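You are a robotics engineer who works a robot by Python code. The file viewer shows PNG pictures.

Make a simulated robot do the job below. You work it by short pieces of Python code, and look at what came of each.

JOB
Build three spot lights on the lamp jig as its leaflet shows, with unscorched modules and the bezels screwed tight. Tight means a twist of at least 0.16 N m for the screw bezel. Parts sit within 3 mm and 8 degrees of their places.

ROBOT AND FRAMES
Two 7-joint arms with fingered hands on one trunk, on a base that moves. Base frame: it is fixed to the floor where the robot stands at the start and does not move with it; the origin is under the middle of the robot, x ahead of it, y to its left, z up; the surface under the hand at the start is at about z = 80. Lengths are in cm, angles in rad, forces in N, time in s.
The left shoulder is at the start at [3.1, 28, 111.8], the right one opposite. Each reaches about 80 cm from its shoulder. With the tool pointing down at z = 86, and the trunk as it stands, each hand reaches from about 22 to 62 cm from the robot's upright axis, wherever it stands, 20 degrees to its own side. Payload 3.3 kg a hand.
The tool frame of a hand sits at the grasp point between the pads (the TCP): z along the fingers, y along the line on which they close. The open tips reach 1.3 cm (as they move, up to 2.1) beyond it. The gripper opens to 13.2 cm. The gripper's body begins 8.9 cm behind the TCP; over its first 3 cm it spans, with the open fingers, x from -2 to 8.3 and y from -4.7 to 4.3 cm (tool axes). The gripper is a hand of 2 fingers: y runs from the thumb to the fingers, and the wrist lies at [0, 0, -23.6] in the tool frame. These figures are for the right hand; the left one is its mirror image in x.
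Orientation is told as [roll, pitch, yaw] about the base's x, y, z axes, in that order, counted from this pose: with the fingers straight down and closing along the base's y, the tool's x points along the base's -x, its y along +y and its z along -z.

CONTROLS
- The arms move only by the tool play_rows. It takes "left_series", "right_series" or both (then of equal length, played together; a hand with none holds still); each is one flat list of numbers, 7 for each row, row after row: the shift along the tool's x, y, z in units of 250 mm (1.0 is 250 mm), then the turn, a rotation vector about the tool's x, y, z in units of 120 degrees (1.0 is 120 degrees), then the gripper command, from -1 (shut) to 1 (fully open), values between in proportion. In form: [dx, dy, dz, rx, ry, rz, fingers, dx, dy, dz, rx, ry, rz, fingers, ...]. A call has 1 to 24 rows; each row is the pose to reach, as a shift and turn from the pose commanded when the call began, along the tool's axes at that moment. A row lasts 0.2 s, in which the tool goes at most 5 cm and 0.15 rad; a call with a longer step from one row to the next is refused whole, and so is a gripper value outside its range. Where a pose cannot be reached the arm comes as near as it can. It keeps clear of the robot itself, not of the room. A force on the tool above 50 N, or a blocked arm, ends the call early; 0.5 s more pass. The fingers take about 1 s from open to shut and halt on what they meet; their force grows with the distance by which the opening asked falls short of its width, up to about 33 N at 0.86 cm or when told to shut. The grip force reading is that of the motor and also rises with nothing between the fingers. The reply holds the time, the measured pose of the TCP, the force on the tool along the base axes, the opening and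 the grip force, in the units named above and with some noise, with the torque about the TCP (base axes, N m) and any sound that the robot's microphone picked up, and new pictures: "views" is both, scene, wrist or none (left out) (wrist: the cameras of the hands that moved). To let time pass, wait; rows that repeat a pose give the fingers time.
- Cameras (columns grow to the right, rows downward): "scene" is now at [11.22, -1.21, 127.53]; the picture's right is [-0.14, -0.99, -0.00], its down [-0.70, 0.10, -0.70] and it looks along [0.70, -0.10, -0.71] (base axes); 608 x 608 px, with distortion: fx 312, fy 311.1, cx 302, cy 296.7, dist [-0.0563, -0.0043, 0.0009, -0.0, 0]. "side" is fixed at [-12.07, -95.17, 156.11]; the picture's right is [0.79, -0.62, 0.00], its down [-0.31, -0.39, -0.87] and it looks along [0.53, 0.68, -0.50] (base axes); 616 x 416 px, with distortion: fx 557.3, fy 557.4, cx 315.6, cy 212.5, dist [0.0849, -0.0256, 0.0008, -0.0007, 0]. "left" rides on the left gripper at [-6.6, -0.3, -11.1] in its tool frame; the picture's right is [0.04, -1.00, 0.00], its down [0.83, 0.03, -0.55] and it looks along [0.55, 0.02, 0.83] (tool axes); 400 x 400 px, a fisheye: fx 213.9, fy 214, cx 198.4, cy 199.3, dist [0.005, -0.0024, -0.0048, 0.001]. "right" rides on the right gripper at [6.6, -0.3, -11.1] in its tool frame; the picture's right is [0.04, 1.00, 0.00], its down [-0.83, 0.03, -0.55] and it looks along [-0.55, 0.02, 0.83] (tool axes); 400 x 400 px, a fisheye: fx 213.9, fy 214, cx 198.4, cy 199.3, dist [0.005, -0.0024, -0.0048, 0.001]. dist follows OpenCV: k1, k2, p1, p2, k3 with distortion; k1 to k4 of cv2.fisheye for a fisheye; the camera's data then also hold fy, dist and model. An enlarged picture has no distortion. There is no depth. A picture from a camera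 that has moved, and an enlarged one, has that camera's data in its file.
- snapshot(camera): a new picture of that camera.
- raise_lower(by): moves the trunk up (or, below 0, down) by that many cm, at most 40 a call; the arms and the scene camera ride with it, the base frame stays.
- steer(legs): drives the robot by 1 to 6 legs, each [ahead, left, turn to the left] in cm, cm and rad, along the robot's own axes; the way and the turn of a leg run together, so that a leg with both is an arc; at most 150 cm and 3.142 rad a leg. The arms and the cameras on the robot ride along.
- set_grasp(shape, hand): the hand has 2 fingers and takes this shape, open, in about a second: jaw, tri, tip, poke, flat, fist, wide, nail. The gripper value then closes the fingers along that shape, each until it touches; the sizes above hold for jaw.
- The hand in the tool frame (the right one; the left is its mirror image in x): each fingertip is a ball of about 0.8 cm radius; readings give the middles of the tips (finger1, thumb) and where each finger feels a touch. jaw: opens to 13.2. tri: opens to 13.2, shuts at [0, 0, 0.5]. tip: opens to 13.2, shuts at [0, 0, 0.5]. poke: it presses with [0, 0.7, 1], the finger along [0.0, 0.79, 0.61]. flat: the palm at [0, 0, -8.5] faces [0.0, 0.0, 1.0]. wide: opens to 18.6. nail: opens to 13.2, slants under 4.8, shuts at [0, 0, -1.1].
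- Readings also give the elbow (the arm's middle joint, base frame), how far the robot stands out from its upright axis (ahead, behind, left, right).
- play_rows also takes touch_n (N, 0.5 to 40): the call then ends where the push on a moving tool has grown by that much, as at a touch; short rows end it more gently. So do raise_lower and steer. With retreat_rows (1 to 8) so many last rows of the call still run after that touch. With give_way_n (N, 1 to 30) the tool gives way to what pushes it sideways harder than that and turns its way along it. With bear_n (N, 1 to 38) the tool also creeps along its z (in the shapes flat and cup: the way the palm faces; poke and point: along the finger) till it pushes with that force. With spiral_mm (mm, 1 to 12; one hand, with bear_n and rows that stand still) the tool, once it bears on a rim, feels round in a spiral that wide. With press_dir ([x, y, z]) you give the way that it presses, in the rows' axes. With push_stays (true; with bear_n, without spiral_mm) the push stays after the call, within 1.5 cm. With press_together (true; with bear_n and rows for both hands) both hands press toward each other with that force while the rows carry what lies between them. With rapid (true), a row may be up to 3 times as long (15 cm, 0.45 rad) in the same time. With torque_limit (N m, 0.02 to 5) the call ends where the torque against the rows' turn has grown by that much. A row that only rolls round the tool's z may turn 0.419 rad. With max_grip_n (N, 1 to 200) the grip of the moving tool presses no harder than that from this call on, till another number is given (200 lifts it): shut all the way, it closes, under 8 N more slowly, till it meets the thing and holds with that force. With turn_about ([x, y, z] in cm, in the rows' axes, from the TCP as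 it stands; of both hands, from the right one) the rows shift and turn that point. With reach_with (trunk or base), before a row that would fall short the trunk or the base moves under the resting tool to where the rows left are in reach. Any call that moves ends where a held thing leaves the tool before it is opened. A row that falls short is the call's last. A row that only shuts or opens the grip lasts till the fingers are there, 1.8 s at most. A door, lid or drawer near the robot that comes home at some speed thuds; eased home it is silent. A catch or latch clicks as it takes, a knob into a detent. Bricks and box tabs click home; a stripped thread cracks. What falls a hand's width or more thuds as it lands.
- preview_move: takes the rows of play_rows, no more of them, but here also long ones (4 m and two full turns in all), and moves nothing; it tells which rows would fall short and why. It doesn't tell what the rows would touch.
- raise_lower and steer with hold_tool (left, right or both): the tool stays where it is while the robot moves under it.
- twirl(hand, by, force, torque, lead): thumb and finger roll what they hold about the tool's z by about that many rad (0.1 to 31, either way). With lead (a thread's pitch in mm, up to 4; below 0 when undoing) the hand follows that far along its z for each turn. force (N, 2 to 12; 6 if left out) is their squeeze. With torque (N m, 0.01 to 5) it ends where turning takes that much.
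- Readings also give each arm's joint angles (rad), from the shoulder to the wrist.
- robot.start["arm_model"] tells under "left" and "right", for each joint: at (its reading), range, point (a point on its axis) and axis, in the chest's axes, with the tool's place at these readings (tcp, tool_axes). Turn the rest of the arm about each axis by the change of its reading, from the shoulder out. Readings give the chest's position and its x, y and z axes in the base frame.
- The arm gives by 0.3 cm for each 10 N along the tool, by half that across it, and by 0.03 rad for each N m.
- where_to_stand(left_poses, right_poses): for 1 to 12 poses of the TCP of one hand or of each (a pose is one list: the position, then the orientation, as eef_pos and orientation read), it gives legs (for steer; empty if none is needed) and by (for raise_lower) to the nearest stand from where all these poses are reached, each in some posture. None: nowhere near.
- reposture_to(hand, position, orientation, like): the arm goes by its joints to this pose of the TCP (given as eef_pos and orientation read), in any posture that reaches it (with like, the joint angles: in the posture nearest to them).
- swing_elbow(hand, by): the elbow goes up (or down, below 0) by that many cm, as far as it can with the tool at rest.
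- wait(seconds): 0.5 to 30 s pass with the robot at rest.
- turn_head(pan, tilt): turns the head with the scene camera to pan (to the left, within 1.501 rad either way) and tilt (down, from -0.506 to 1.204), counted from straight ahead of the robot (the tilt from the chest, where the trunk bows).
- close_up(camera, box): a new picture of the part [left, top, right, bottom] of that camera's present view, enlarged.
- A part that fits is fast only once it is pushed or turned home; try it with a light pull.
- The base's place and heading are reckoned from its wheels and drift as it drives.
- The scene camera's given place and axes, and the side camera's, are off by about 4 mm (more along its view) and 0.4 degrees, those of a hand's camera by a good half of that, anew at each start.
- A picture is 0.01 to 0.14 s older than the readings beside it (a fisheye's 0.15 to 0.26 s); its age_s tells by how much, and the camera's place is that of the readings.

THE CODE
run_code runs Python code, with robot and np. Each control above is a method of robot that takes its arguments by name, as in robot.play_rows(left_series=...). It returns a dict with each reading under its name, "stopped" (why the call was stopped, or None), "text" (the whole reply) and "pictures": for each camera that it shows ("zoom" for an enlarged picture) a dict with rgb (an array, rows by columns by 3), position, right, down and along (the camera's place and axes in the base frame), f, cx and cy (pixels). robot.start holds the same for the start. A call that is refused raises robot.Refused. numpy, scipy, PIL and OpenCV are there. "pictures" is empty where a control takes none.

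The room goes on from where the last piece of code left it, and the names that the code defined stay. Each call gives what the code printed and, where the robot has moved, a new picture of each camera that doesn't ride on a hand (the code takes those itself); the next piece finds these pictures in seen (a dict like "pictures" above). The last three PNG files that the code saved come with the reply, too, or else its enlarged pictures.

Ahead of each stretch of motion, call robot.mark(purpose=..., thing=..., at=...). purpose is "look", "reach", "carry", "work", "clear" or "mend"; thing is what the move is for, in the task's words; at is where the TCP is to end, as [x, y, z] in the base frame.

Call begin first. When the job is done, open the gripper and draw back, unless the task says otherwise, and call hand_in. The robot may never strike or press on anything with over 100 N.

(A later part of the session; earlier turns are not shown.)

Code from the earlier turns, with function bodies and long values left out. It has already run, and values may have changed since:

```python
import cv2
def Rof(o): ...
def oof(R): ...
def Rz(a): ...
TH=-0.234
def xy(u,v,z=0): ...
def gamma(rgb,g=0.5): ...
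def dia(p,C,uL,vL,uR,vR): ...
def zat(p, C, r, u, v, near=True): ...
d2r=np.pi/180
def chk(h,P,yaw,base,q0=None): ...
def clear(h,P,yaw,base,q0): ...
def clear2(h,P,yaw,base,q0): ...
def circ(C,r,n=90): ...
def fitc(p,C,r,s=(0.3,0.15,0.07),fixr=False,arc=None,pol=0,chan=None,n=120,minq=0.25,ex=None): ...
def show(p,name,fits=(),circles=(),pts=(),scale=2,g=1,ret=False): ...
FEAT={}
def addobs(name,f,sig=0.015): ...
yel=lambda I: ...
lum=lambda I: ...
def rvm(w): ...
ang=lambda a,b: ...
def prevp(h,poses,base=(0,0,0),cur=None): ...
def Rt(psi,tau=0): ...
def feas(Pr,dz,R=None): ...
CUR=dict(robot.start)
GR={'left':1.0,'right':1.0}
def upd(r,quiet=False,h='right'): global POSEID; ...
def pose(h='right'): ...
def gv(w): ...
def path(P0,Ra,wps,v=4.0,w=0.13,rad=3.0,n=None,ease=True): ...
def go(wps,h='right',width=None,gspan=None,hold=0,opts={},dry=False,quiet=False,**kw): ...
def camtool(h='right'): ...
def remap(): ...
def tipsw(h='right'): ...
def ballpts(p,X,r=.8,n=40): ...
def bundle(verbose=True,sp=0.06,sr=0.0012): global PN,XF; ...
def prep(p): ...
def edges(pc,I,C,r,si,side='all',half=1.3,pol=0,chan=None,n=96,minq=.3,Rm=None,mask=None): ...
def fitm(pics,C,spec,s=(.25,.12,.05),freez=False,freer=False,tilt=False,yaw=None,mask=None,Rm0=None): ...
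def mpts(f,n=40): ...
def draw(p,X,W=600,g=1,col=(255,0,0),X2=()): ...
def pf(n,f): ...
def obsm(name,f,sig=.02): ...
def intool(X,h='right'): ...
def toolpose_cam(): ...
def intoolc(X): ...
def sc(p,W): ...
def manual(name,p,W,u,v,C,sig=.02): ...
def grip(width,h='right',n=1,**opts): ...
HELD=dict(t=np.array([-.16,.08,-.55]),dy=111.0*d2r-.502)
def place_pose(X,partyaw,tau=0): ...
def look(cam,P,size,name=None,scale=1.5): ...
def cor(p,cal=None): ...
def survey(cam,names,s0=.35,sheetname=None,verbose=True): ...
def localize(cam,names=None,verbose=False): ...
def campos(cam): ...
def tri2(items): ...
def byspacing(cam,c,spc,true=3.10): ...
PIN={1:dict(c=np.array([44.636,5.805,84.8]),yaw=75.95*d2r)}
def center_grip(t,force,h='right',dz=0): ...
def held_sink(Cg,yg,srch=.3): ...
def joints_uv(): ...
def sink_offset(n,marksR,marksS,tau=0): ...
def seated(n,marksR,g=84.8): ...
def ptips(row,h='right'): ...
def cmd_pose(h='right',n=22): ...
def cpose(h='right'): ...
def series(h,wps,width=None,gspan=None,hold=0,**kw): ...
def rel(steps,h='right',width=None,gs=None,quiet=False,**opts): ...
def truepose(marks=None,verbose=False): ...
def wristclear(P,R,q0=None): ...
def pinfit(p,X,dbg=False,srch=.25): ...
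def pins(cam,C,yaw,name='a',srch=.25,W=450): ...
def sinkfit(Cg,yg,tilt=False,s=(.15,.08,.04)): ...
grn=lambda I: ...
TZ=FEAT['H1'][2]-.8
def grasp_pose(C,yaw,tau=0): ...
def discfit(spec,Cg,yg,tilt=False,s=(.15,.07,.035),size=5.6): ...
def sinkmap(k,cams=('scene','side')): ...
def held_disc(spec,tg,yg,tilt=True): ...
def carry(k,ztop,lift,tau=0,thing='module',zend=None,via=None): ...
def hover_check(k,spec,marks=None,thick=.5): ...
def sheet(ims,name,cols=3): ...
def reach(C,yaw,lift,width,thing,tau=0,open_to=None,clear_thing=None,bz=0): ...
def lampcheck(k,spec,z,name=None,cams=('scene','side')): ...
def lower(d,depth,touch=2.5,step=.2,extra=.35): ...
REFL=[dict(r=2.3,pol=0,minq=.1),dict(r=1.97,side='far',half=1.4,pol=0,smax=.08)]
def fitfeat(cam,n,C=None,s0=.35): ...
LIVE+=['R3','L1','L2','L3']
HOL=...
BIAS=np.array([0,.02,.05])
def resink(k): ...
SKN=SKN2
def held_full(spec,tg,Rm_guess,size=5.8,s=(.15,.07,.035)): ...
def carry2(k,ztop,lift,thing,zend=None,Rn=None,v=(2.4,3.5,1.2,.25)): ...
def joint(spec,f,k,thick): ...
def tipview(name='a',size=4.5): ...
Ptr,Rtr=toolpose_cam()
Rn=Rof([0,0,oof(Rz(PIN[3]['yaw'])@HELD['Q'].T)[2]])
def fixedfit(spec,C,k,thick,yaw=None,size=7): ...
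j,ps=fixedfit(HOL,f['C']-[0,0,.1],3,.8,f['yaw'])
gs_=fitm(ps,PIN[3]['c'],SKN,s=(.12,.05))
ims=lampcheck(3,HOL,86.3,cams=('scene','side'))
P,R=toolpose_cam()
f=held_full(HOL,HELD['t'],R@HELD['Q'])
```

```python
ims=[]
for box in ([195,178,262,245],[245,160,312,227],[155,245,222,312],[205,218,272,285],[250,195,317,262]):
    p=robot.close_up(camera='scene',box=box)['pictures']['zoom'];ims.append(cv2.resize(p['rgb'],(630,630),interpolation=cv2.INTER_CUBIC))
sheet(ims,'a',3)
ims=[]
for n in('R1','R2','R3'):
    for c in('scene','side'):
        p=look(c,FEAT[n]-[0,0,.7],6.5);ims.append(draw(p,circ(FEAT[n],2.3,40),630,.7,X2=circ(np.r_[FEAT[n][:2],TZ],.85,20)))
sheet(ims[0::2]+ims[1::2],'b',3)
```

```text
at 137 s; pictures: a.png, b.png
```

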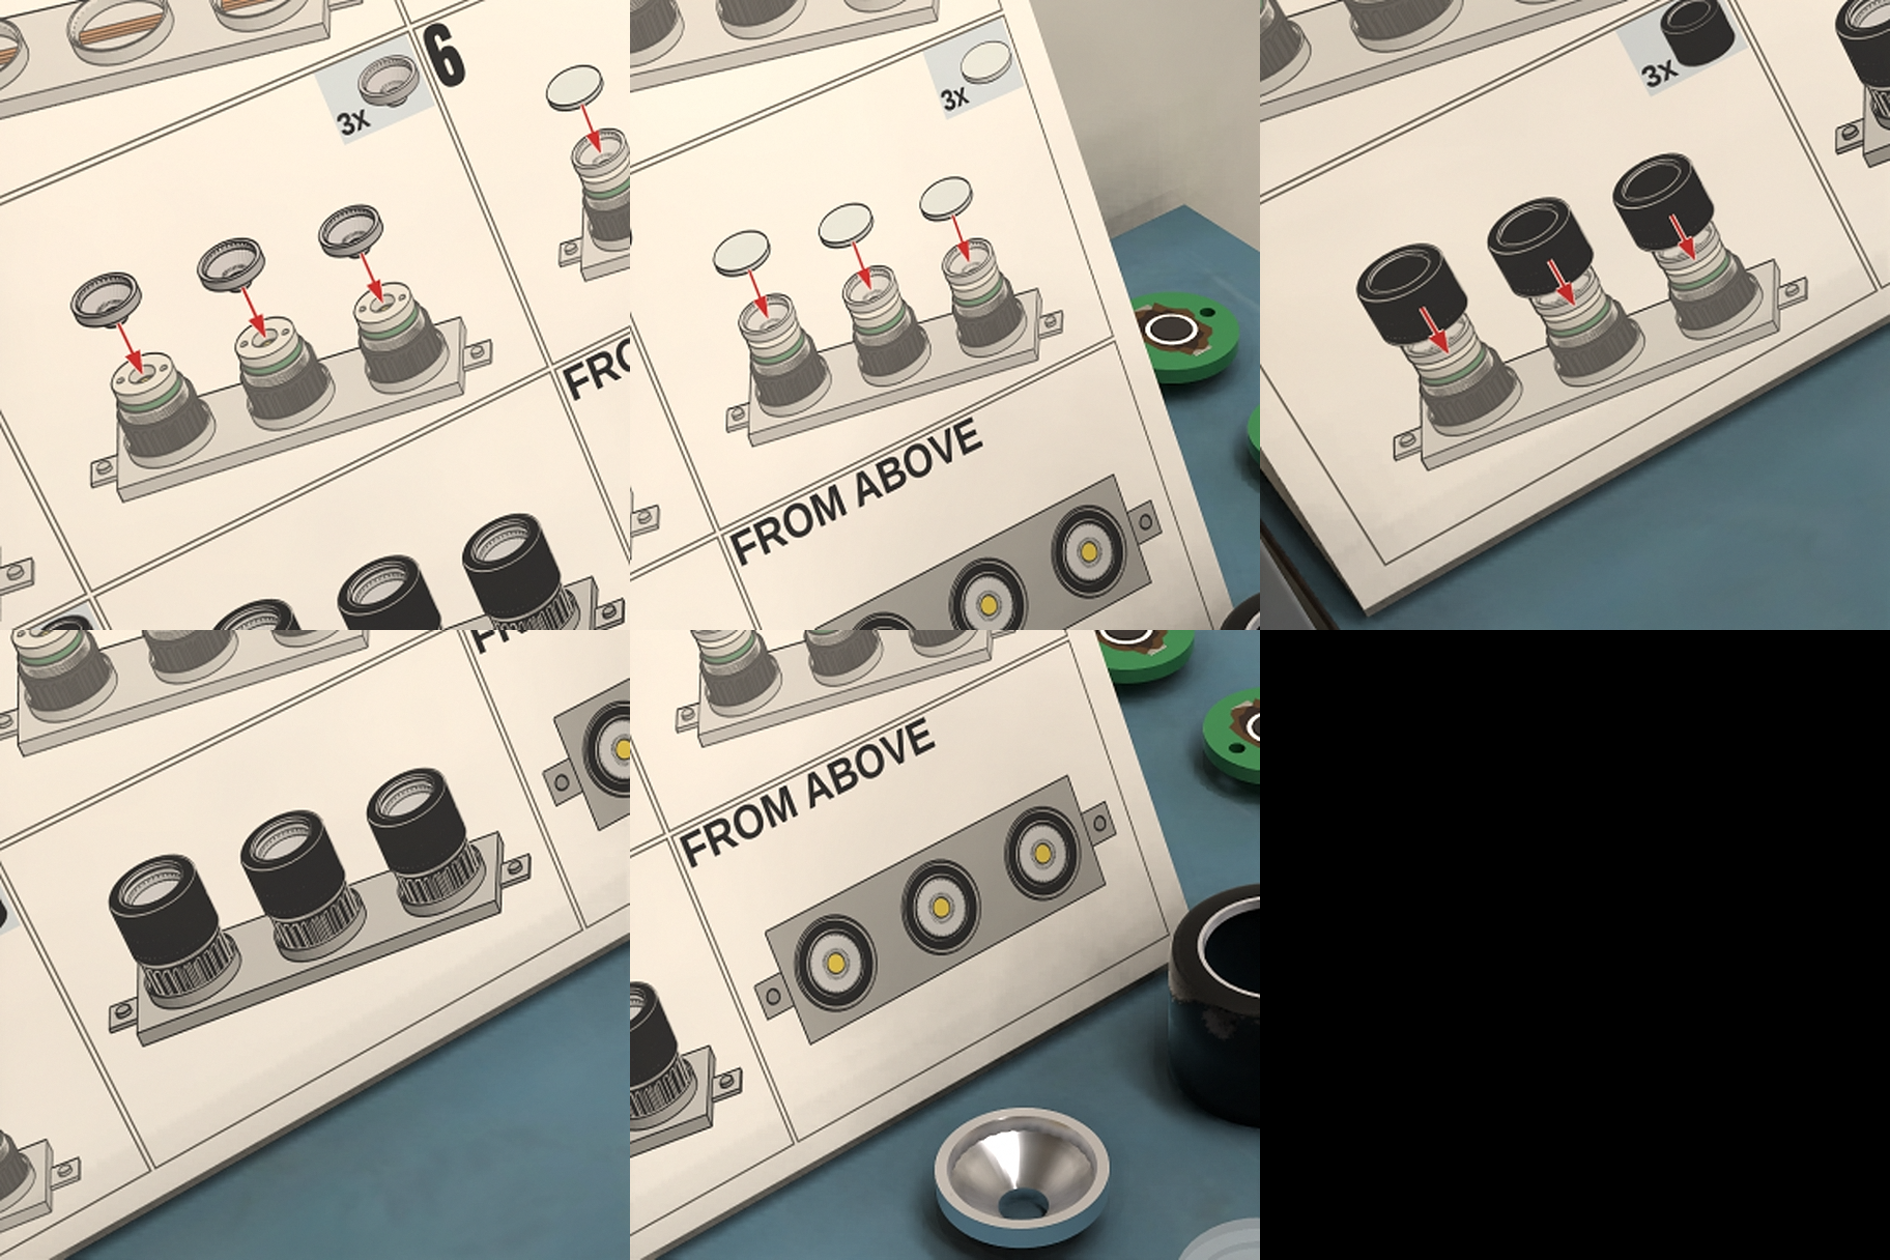

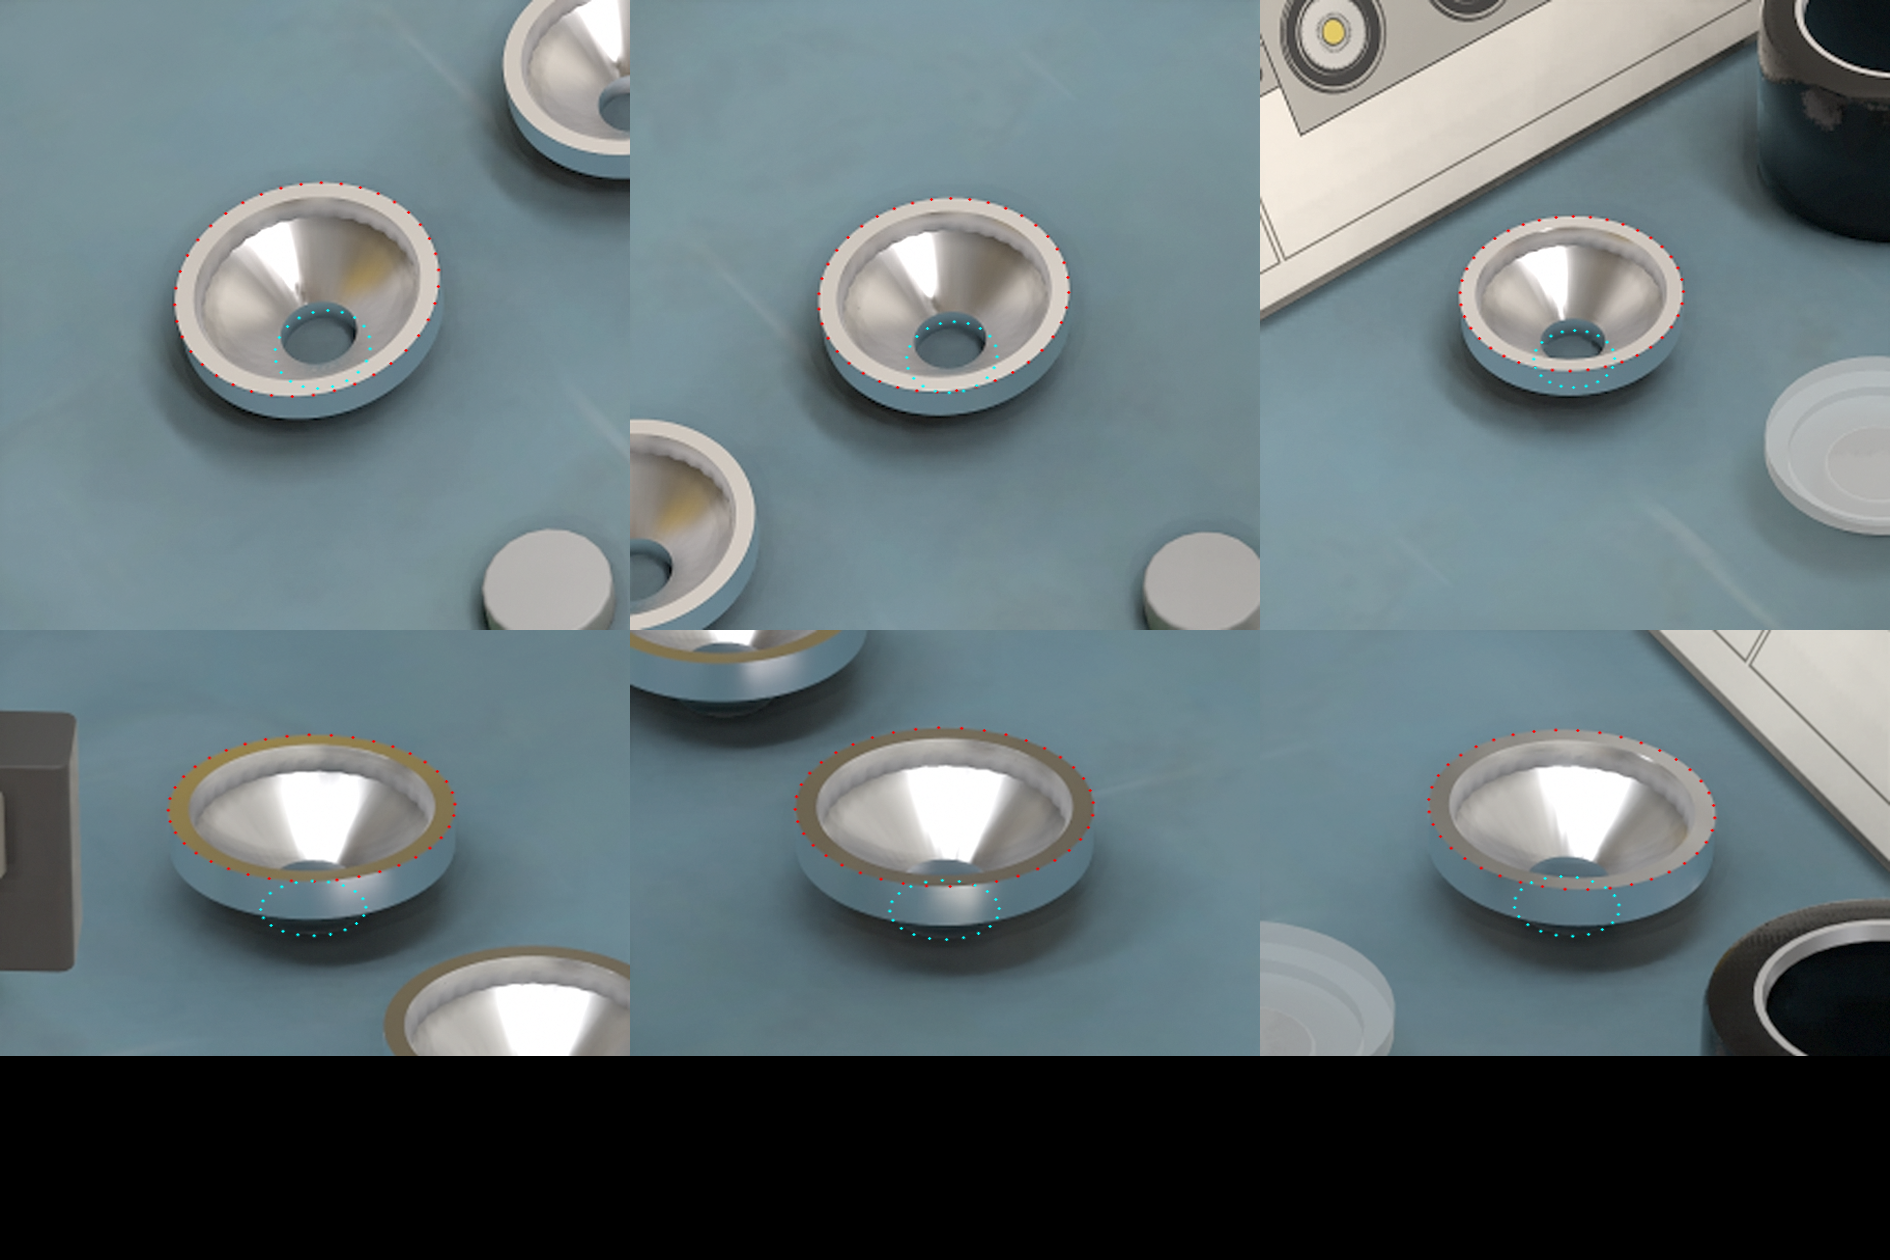

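```python
P,R=cpose()
R3c=FEAT['R3'].copy()
Pg,Rg=grasp_pose(R3c-[0,0,.3],TH)
print(prevp('right',[(np.r_[P[:2],89.0],R),(np.r_[Pg[:2],88],Rg),(Pg,Rg)],cur=CUR))
robot.mark(purpose='clear',thing='holder',at=[float(P[0]),float(P[1]),89.0])
grip(5.2)
go([(np.r_[P[:2],89.0],R)],v=2.0,quiet=True)
r=robot.set_grasp(shape='jaw',hand='right');upd(r);GR['right']=1
robot.mark(purpose='reach',thing='reflector',at=[float(x) for x in Pg])
go([(np.r_[Pg[:2],89.0],Rg),(Pg+[0,0,1.2],Rg),(Pg,Rg)],v=[3.5,2,.4],rad=[3.5,0],width=5.7,gspan=(0,.7))
tp=truepose(LIVE);Ptr,Rtr=tp
f=discfit(REFL,R3c,None)
print('in tool',Rtr.T@(f['C']-Ptr))
tw=np.array(CUR['right_fingertips'])@Rtr.T+Ptr;print(tw)
ims=lampcheck(3,HOL,86.25)
ims+=[draw(f['pics'][0],mpts(f),600),draw(look('side',R3c,15),mpts(f),600,X2=tw),draw(look('scene',R3c,15),mpts(f),600,X2=tw)]
sheet(ims,'a',3)
```

```text
cmd [ 40.333 -11.663  84.856] [ 0.     0.001 -0.71 ] minus planned [-0.008 -0.003  0.244] [-0.001  0.001  0.   ] | read-cmd [0.147 0.073 0.144] fit 0.054
every row is in reach
t=137.5 stop: None P [ 40.37 -11.53  84.91] o [-0.001  0.006 -0.706] F [-0.5, 0.4, 0.2] T [0.02, -0.01, 0.0] w 5.13 gf 0.0 tips [[0.0, 3.35, -0.76], [-0.02, -3.5, -0.83]]
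   q [1.843, 1.276, -2.086, 2.169, -1.302, -0.094, 1.342] elbow uv [ 28.189 -15.229 121.42 ]
   | left_mean force: [-0.08, -0.14, -0.15]
   | right_mean force: [0.1, -0.01, 0.88]
   | right joints allow a turn about the tool's z of: [1.571, -4.363]
   cmd [ 40.323 -11.631  84.86 ] [ 0.001  0.002 -0.709] minus planned [-0.018  0.029  0.247] [0.001 0.    0.001] | read-cmd [0.047 0.101 0.05 ] fit 0.060
t=139.6 stop: None P [ 40.31 -11.71  88.94] o [-0.001  0.005 -0.707] F [-0.6, -0.2, 1.9] T [0.01, -0.01, 0.01] w 12.63 gf 0.0 tips [[0.01, 7.34, 0.5], [0.05, -7.43, 0.44]]
   q [1.998, 1.297, -2.066, 2.225, -1.424, 0.021, 1.382] elbow uv [ 27.728 -15.318 122.67 ]
   cmd [ 40.339 -11.689  88.994] [ 0.001  0.001 -0.709] minus planned [ 0.006 -0.026 -0.006] [ 0.001 -0.     0.   ] | read-cmd [-0.029 -0.021 -0.054] fit 0.065
t=143.5 stop: None P [ 64.08 -15.88  82.14] o [-0.003  0.002 -0.234] F [-1.2, -0.2, 0.1] T [-0.01, 0.0, 0.0] w 5.63 gf 0.1 tips [[0.0, 3.57, 0.47], [-0.01, -3.69, 0.48]]
   q [1.6, 0.38, -2.318, 0.639, -1.073, 0.576, 0.412] elbow uv [ 45.011   2.957 118.42 ]
   | right joints allow a turn about the tool's z of: [2.793, -3.665]
right marks ['R3'] shift [-0.007 -0.005 -0.004] sd [0.017 0.019 0.15 ] res 0.000
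   cmd [ 64.013 -15.757  82.179] [-0.001  0.    -0.234] minus planned [-0.003 -0.009 -0.019] [-0.001  0.001 -0.   ] | read-cmd [ 0.067 -0.123 -0.039] fit 0.052
   true [ 64.051 -15.831  82.059] true-cmd [ 0.038 -0.074 -0.12 ] rot [-0.003  0.001  0.002]
disc [ 64.07  -15.736  81.966] yaw 0.0 tilt [0. 0.] r [2.3  1.97] rms 0.004 frac 0.92
in tool [0.004 0.098 0.092]
[[ 64.873 -12.359  81.573]
 [ 63.21  -19.426  81.596]]
lamp3 [ 40.363 -11.668  86.245] yaw 75.9 tilt [0.012 0.005] r [2.199 2.199 0.249 0.249 0.934] rms 0.007 frac 0.99
    off [ 0.035  0.044 -0.005]
at 143 s; pictures: scene, side, a.png
```

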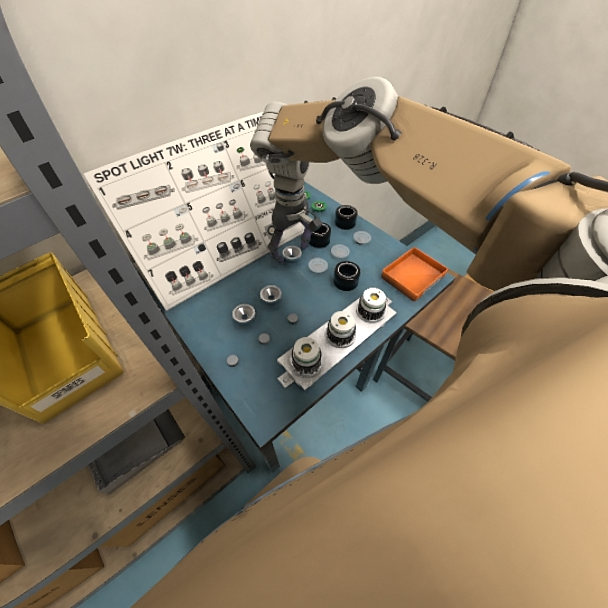

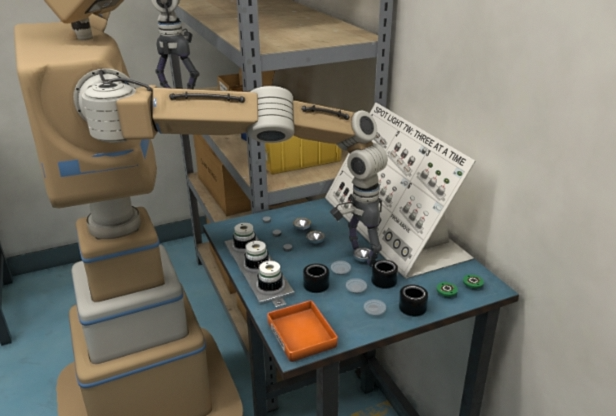

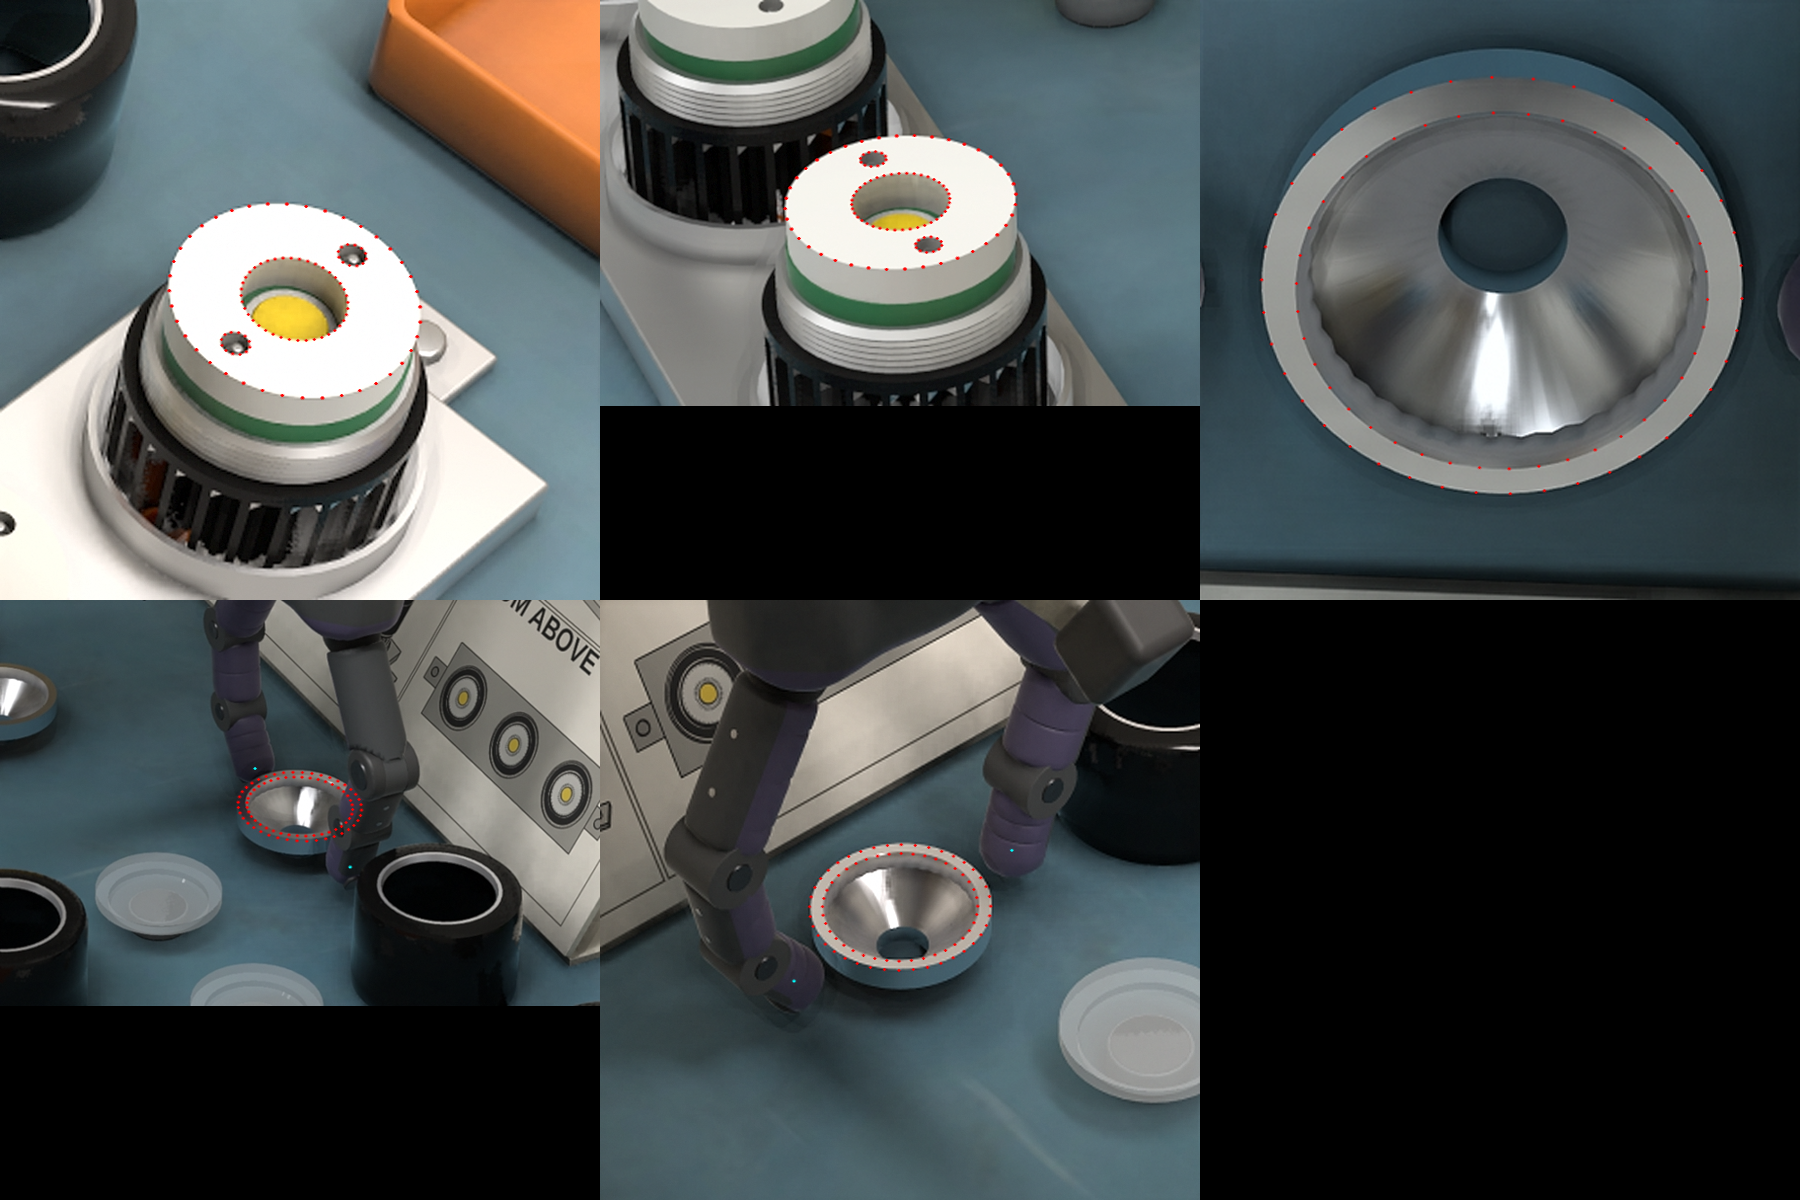

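```python
pc,I=prep(f['pics'][0]);C=f['C']
# throat: near arc (sharp dark/bright edge all round = top of throat)
best=[]
for dz in np.arange(-1.8,-1.0,.05):
    D,n_,pxcm=edges(pc,I,C+[0,0,dz],.68,.2,'all',1.3,0,None,96)
    X=pc['position']+D*((C[2]+dz-pc['position'][2])/D[:,2])[:,None];rr=np.linalg.norm(X[:,:2]-C[:2],axis=1)
    best.append((np.median(np.abs(rr-np.median(rr))),dz,np.median(rr),len(rr)))
best.sort();print(best[:4])
REF2=[{'r':2.3,'pol':0,'minq':.1},{'r':1.97,'pol':0,'smax':.06,'minq':.1},{'r':float(best[0][2]),'dz':float(best[0][1]),'pol':0,'smax':.12,'minq':.1}]
f2=fitm(f['pics'],C,REF2,s=(.1,.04),freez=True,tilt=True,freer=False);pf('ref2',f2)
sheet([draw(f['pics'][0],mpts(f2),800,.7)],'a')
```

```text
[(np.float64(0.00199664770786645), np.float64(-1.3999999999999997), np.float64(0.6769395150378936), 96), (np.float64(0.016408101262422425), np.float64(-1.4499999999999997), np.float64(0.6771681606190604), 96), (np.float64(0.020464829578998645), np.float64(-1.3499999999999996), np.float64(0.6733405226315617), 96), (np.float64(0.034058007334530016), np.float64(-1.4999999999999998), np.float64(0.6780220819719862), 96)]
ref2 [ 64.06  -15.734  81.978] yaw 0.0 tilt [-0.003  0.   ] r [2.3   1.97  0.677] rms 0.004 frac 0.93
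at 143 s; pictures: a.png
```

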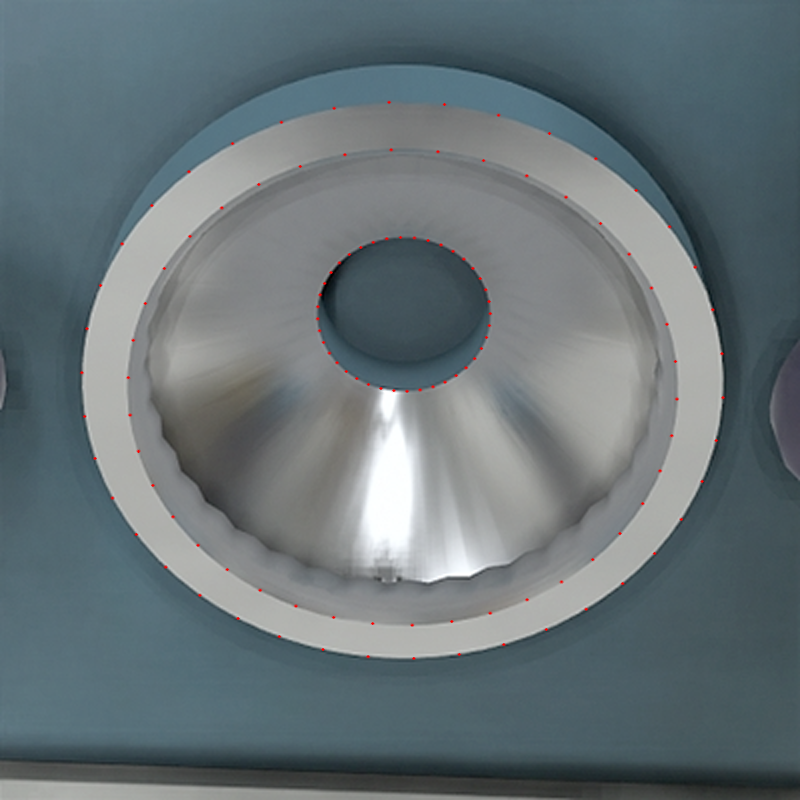

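```python
P,R=cpose();w=R@np.array([0,.09,0]);w[2]=0
rel([w,w],gs=[GR['right'],-1.],max_grip_n=7)
LIVE.remove('R3')
f=held_full(REF2,[0,0,.12],np.eye(3))
sheet([draw(f['pics'][0],mpts(f),600,.7),draw(look('scene',R3c,8),[],600),draw(look('side',R3c,8),[],600)],'a')
```

```text
t=144.8 stop: None P [ 64.03 -15.71  82.06] o [-0.003  0.002 -0.234] F [0.4, 0.5, 0.3] T [-0.03, 0.02, 0.02] w 4.03 gf 7.3 tips [[0.03, 2.86, 0.52], [-0.02, -2.77, 0.54]]
   q [1.604, 0.386, -2.307, 0.653, -1.077, 0.562, 0.415] elbow uv [ 44.961   2.863 118.54 ]
   | right_touch: [[0.11, 2.24, 0.47], [-0.07, -2.19, 0.52]]
   | right joints allow a turn about the tool's z of: [2.793, -3.665]
held [ 64.103 -15.682  82.091] yaw 0.0 tilt [-0.118  0.065] r [2.3   1.97  0.677] rms 0.004 frac 0.92
held t [-0.06   0.125  0.144] normal [ 0.001 -0.002 -1.   ]
at 145 s; pictures: scene, side, a.png
```

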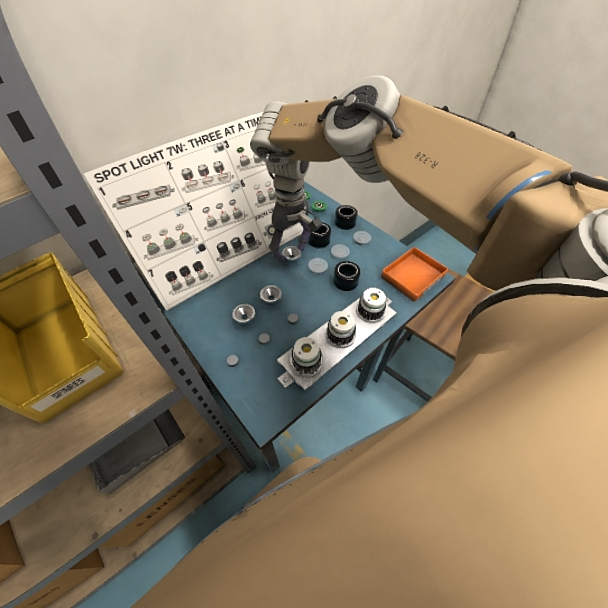

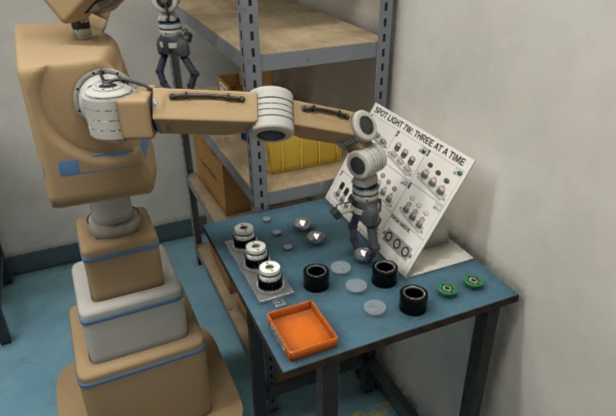

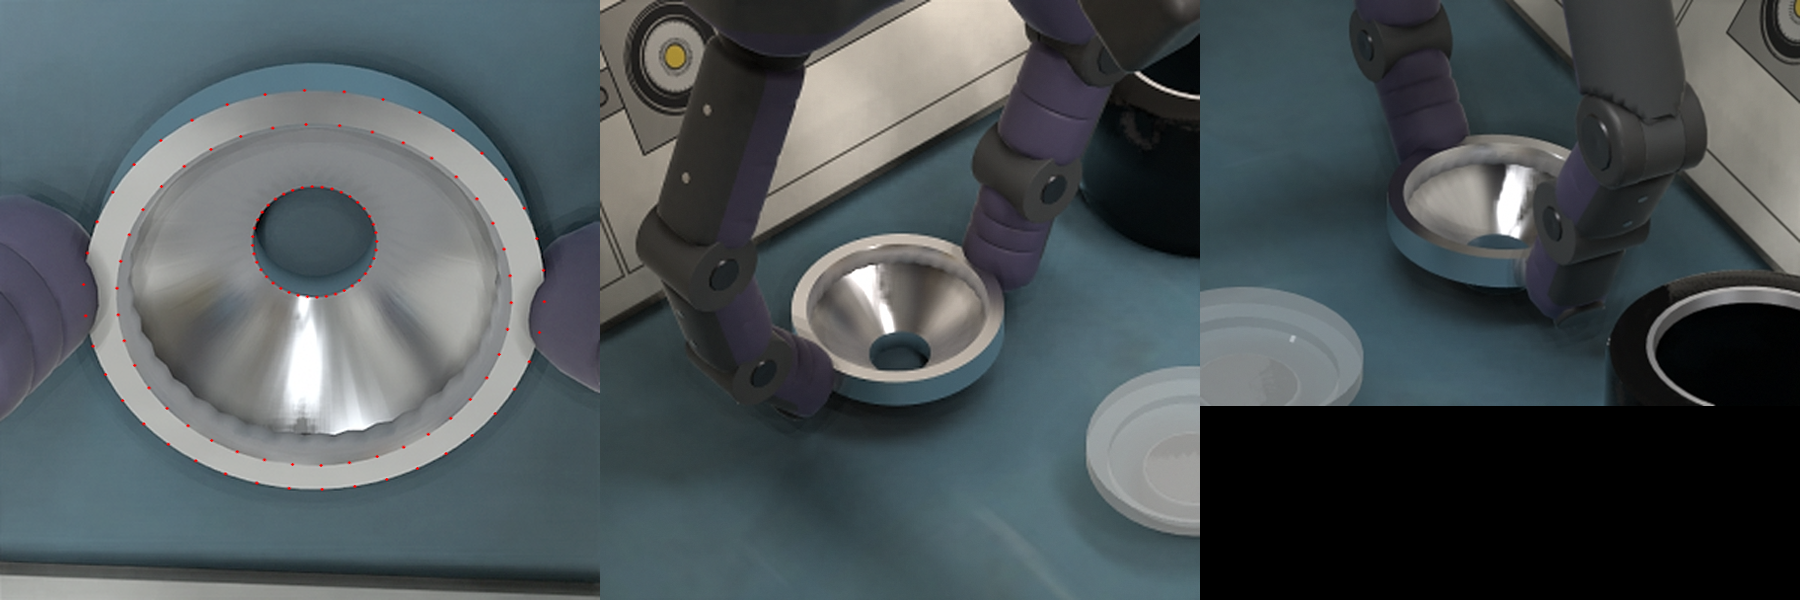

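```python
HC={1:np.array([44.68,5.77,86.24]),2:np.array([42.497,-2.943,86.24]),3:np.array([40.36,-11.675,86.245])}
def carry3(C,ztop,lift,thing,zend,Rn=None,v=(2.4,3.5,1.2,.25),rad=(3.5,1.2,0)):
    P,R=cpose();Rn=R if Rn is None else Rn
    Pt=np.r_[C[:2],ztop]-BIAS-Rn@HELD['t']
    robot.mark(purpose='carry',thing=thing,at=[float(Pt[0]),float(Pt[1]),float(zend)])
    return go([(np.r_[P[:2],lift],R),(np.r_[Pt[:2],lift],Rn),(Pt+[0,0,.5],Rn),(Pt,Rn)],v=list(v),rad=list(rad))
HOLN=[{'r':2.199,'side':'near','half':1.1,'pol':0,'smax':.1},{'r':2.199,'dz':-.8,'side':'near','half':1.0,'pol':0,'smax':.1}]
def hover_refl(k):
    tp=truepose(LIVE);Ptr,Rtr=tp if tp is not None else toolpose_cam()
    f=discfit(REF2,Ptr+Rtr@HELD['t'],None,tilt=True);Cb=f['C']-f['Rm'][:,2]*1.9
    p=look('right',HC[k]+[0,0,.5],7.5);g=fitm([p],HC[k],HOLN,s=(.12,.05));pf('holder',g)
    g2=fitm([p],PIN[k]['c'],SKN,s=(.12,.05));pf('sink',g2)
    print('in tool',Rtr.T@(f['C']-Ptr),'| map-part',HC[k][:2]-Cb[:2],'seen-part',g['C'][:2]-Cb[:2],'gap %.2f'%(Cb[2]-HC[k][2]))
    localize('scene',LIVE);ps=[look('scene',f['C']-[0,0,1],7.5),look('side',f['C']-[0,0,1],7.5)]
    j=fitm(ps,f['C'],REFL,s=(.2,.1,.04),freez=True,tilt=False,Rm0=f['tilt']);pf('fixed',j);Cj=j['C']-f['Rm'][:,2]*1.9
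    h=fitm(ps,HC[k],HOLN,s=(.12,.05));pf('fixed holder',h)
    print('fixed: map-part',HC[k][:2]-Cj[:2],'seen-part',h['C'][:2]-Cj[:2],'gap %.2f'%(Cj[2]-HC[k][2]))
    hole=circ(HC[k],.934,24)
    sheet([draw(p,np.r_[mpts(g),mpts(f)],630,.8,X2=hole)]+[draw(q,np.r_[mpts(j),mpts(h),circ(Cj,.85,24)],630,.8,X2=hole) for q in ps],'a',3)
    return f,g,j,h
r=carry3(HC[3],88.45,90.0,'reflector',87.8)
out=hover_refl(3)
```

```text
cmd [ 64.02  -15.68   82.197] [-0.001 -0.    -0.233] minus planned [-0.014 -0.011  0.018] [ 0.    -0.001  0.001] | read-cmd [ 0.01  -0.03  -0.137] fit 0.053
t=148.6 stop: None P [ 40.28 -11.81  88.54] o [-0.003  0.002 -0.234] F [-0.2, 0.0, 0.5] T [0.02, -0.01, -0.01] w 4.03 gf 6.4 tips [[-0.06, 2.85, 0.52], [-0.02, -2.77, 0.54]]
   q [2.018, 1.295, -2.114, 2.227, -1.398, 0.003, 0.908] elbow uv [ 27.451 -15.58  122.84 ]
   | right_touch: [[0.01, 2.24, 0.51], [-0.03, -2.27, 0.54]]
   | right joints allow a turn about the tool's z of: [2.094, -3.84]
right marks ['B1', 'B2'] shift [ 0.137  0.114 -0.197] sd [0.024 0.028 0.069] res 0.005
   cmd [ 40.285 -11.765  88.545] [-0.001  0.001 -0.234] minus planned [0.013 0.038 0.001] [ 0.     0.002 -0.001] | read-cmd [-0.005 -0.045 -0.005] fit 0.058
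   true [ 40.262 -11.778  88.469] true-cmd [-0.023 -0.013 -0.076] rot [-0.006 -0.001  0.001]
disc [ 40.333 -11.694  88.347] yaw 0.0 tilt [-0.369  0.143] r [2.3   1.97  0.677] rms 0.005 frac 0.77
holder [ 40.407 -11.653  86.245] yaw 0.0 tilt [0. 0.] r [2.199 2.199] rms 0.004 frac 0.92
sink [ 40.363 -11.683  84.956] yaw 0.0 tilt [0. 0.] r [2.42  2.735] rms 0.006 frac 1.00
in tool [-0.05   0.098  0.122] | map-part [0.031 0.031] seen-part [0.079 0.054] gap 0.20
scene marks ['B1', 'B2', 'B3', 'R1', 'R2', 'L1', 'L2', 'L3'] shift [0.002 0.014 0.005] sd [0.044 0.041 0.041] res 0.006
fixed [ 40.304 -11.709  88.386] yaw 0.0 tilt [-0.369  0.143] r [2.3  1.97] rms 0.011 frac 0.54
fixed holder [ 40.365 -11.664  86.245] yaw 0.0 tilt [0. 0.] r [2.199 2.199] rms 0.007 frac 0.86
fixed: map-part [0.061 0.047] seen-part [0.066 0.058] gap 0.24
at 149 s; pictures: scene, side, a.png
```

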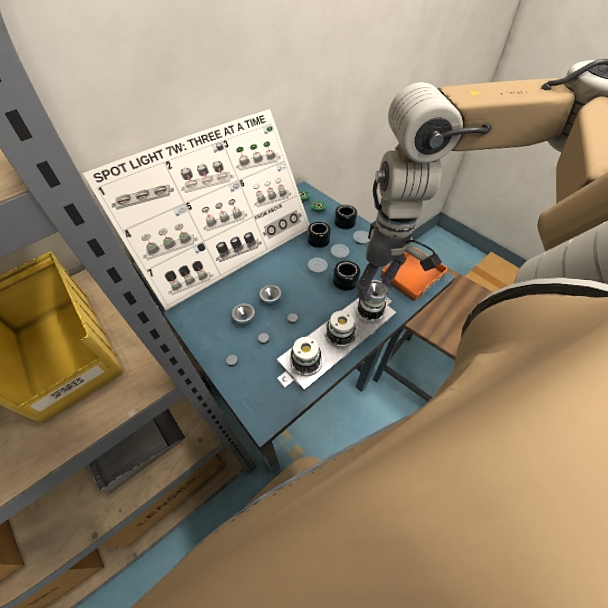

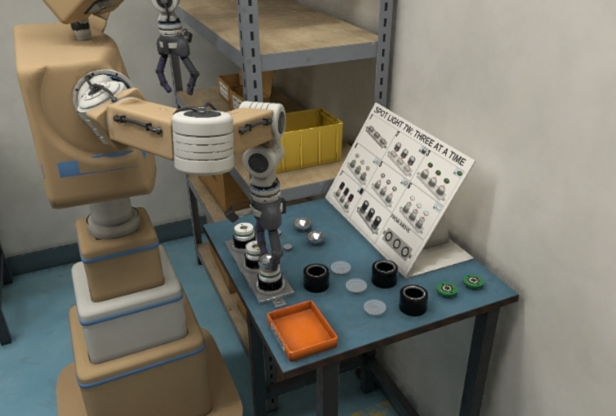

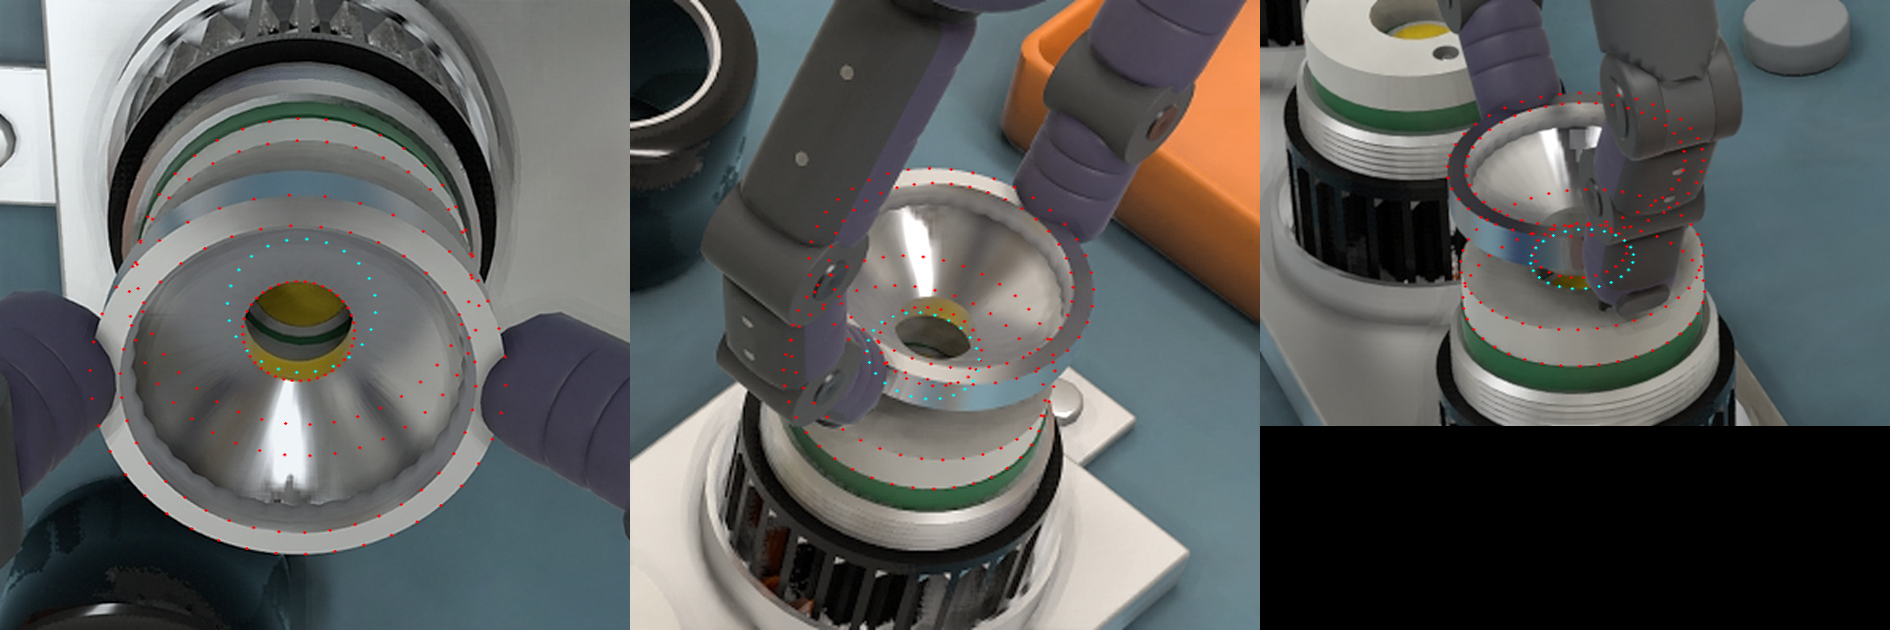

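```python
def seatcheck(k,spec,z,tilt=True,size=7.5):
    localize('scene',LIVE);C=np.r_[HC[k][:2],z];ps=[look(c,C-[0,0,.5],size) for c in('scene','side')]
    f=fitm(ps,C,spec,s=(.3,.15,.06),freez=True,tilt=tilt);pf('seat%d'%k,f);print('    off sink',f['C'][:2]-PIN[k]['c'][:2]);return f,[draw(p,mpts(f),630,.8) for p in ps]
r=lower([0.04,0.04],.85,touch=2.2)
P,R=toolpose_cam();f=held_full(REF2,HELD['t'],R@HELD['Q'])
s_,ims=seatcheck(3,REFL,f['C'][2])
sheet([draw(f['pics'][0],mpts(f),630,.8)]+ims,'a',3)
```

```text
t=150.7 stop: stopped in row 7 (right hand): the force on the tool changed by as much as was asked; the commanded pose now lies on the row's line, as far along as the tool got P [ 40.54 -11.73  87.56] o [-0.002  0.002 -0.234] F [1.3, 0.6, 0.9] T [0.03, 0.03, 0.02] w 4.05 gf 7.0 tips [[-0.06, 2.85, 0.52], [-0.02, -2.77, 0.54]]
   q [1.984, 1.285, -2.121, 2.211, -1.368, -0.021, 0.901] elbow uv [ 27.66  -15.468 122.87 ]
   | right_touch: [[-0.01, 2.26, 0.48], [0.02, -2.23, 0.55]]
   | right joints allow a turn about the tool's z of: [2.094, -3.84]
   | stopped in row 7 (right hand): the force on the tool changed by as much as was asked; the commanded pose now lies on the row's line, as far along as the tool got
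held [ 40.482 -11.609  87.589] yaw 0.0 tilt [-0.134  0.007] r [2.3   1.97  0.677] rms 0.005 frac 0.78
held t [-0.049  0.092  0.089] normal [-0.001 -0.003 -1.   ]
scene marks ['B1', 'B2', 'B3', 'R1', 'R2', 'L1', 'L2'] shift [-0.     0.012 -0.002] sd [0.044 0.041 0.042] res 0.006
seat3 [ 40.456 -11.643  87.541] yaw 0.0 tilt [0.054 0.045] r [2.3  1.97] rms 0.009 frac 0.51
    off sink [0.128 0.069]
at 151 s; pictures: scene, side, a.png
```

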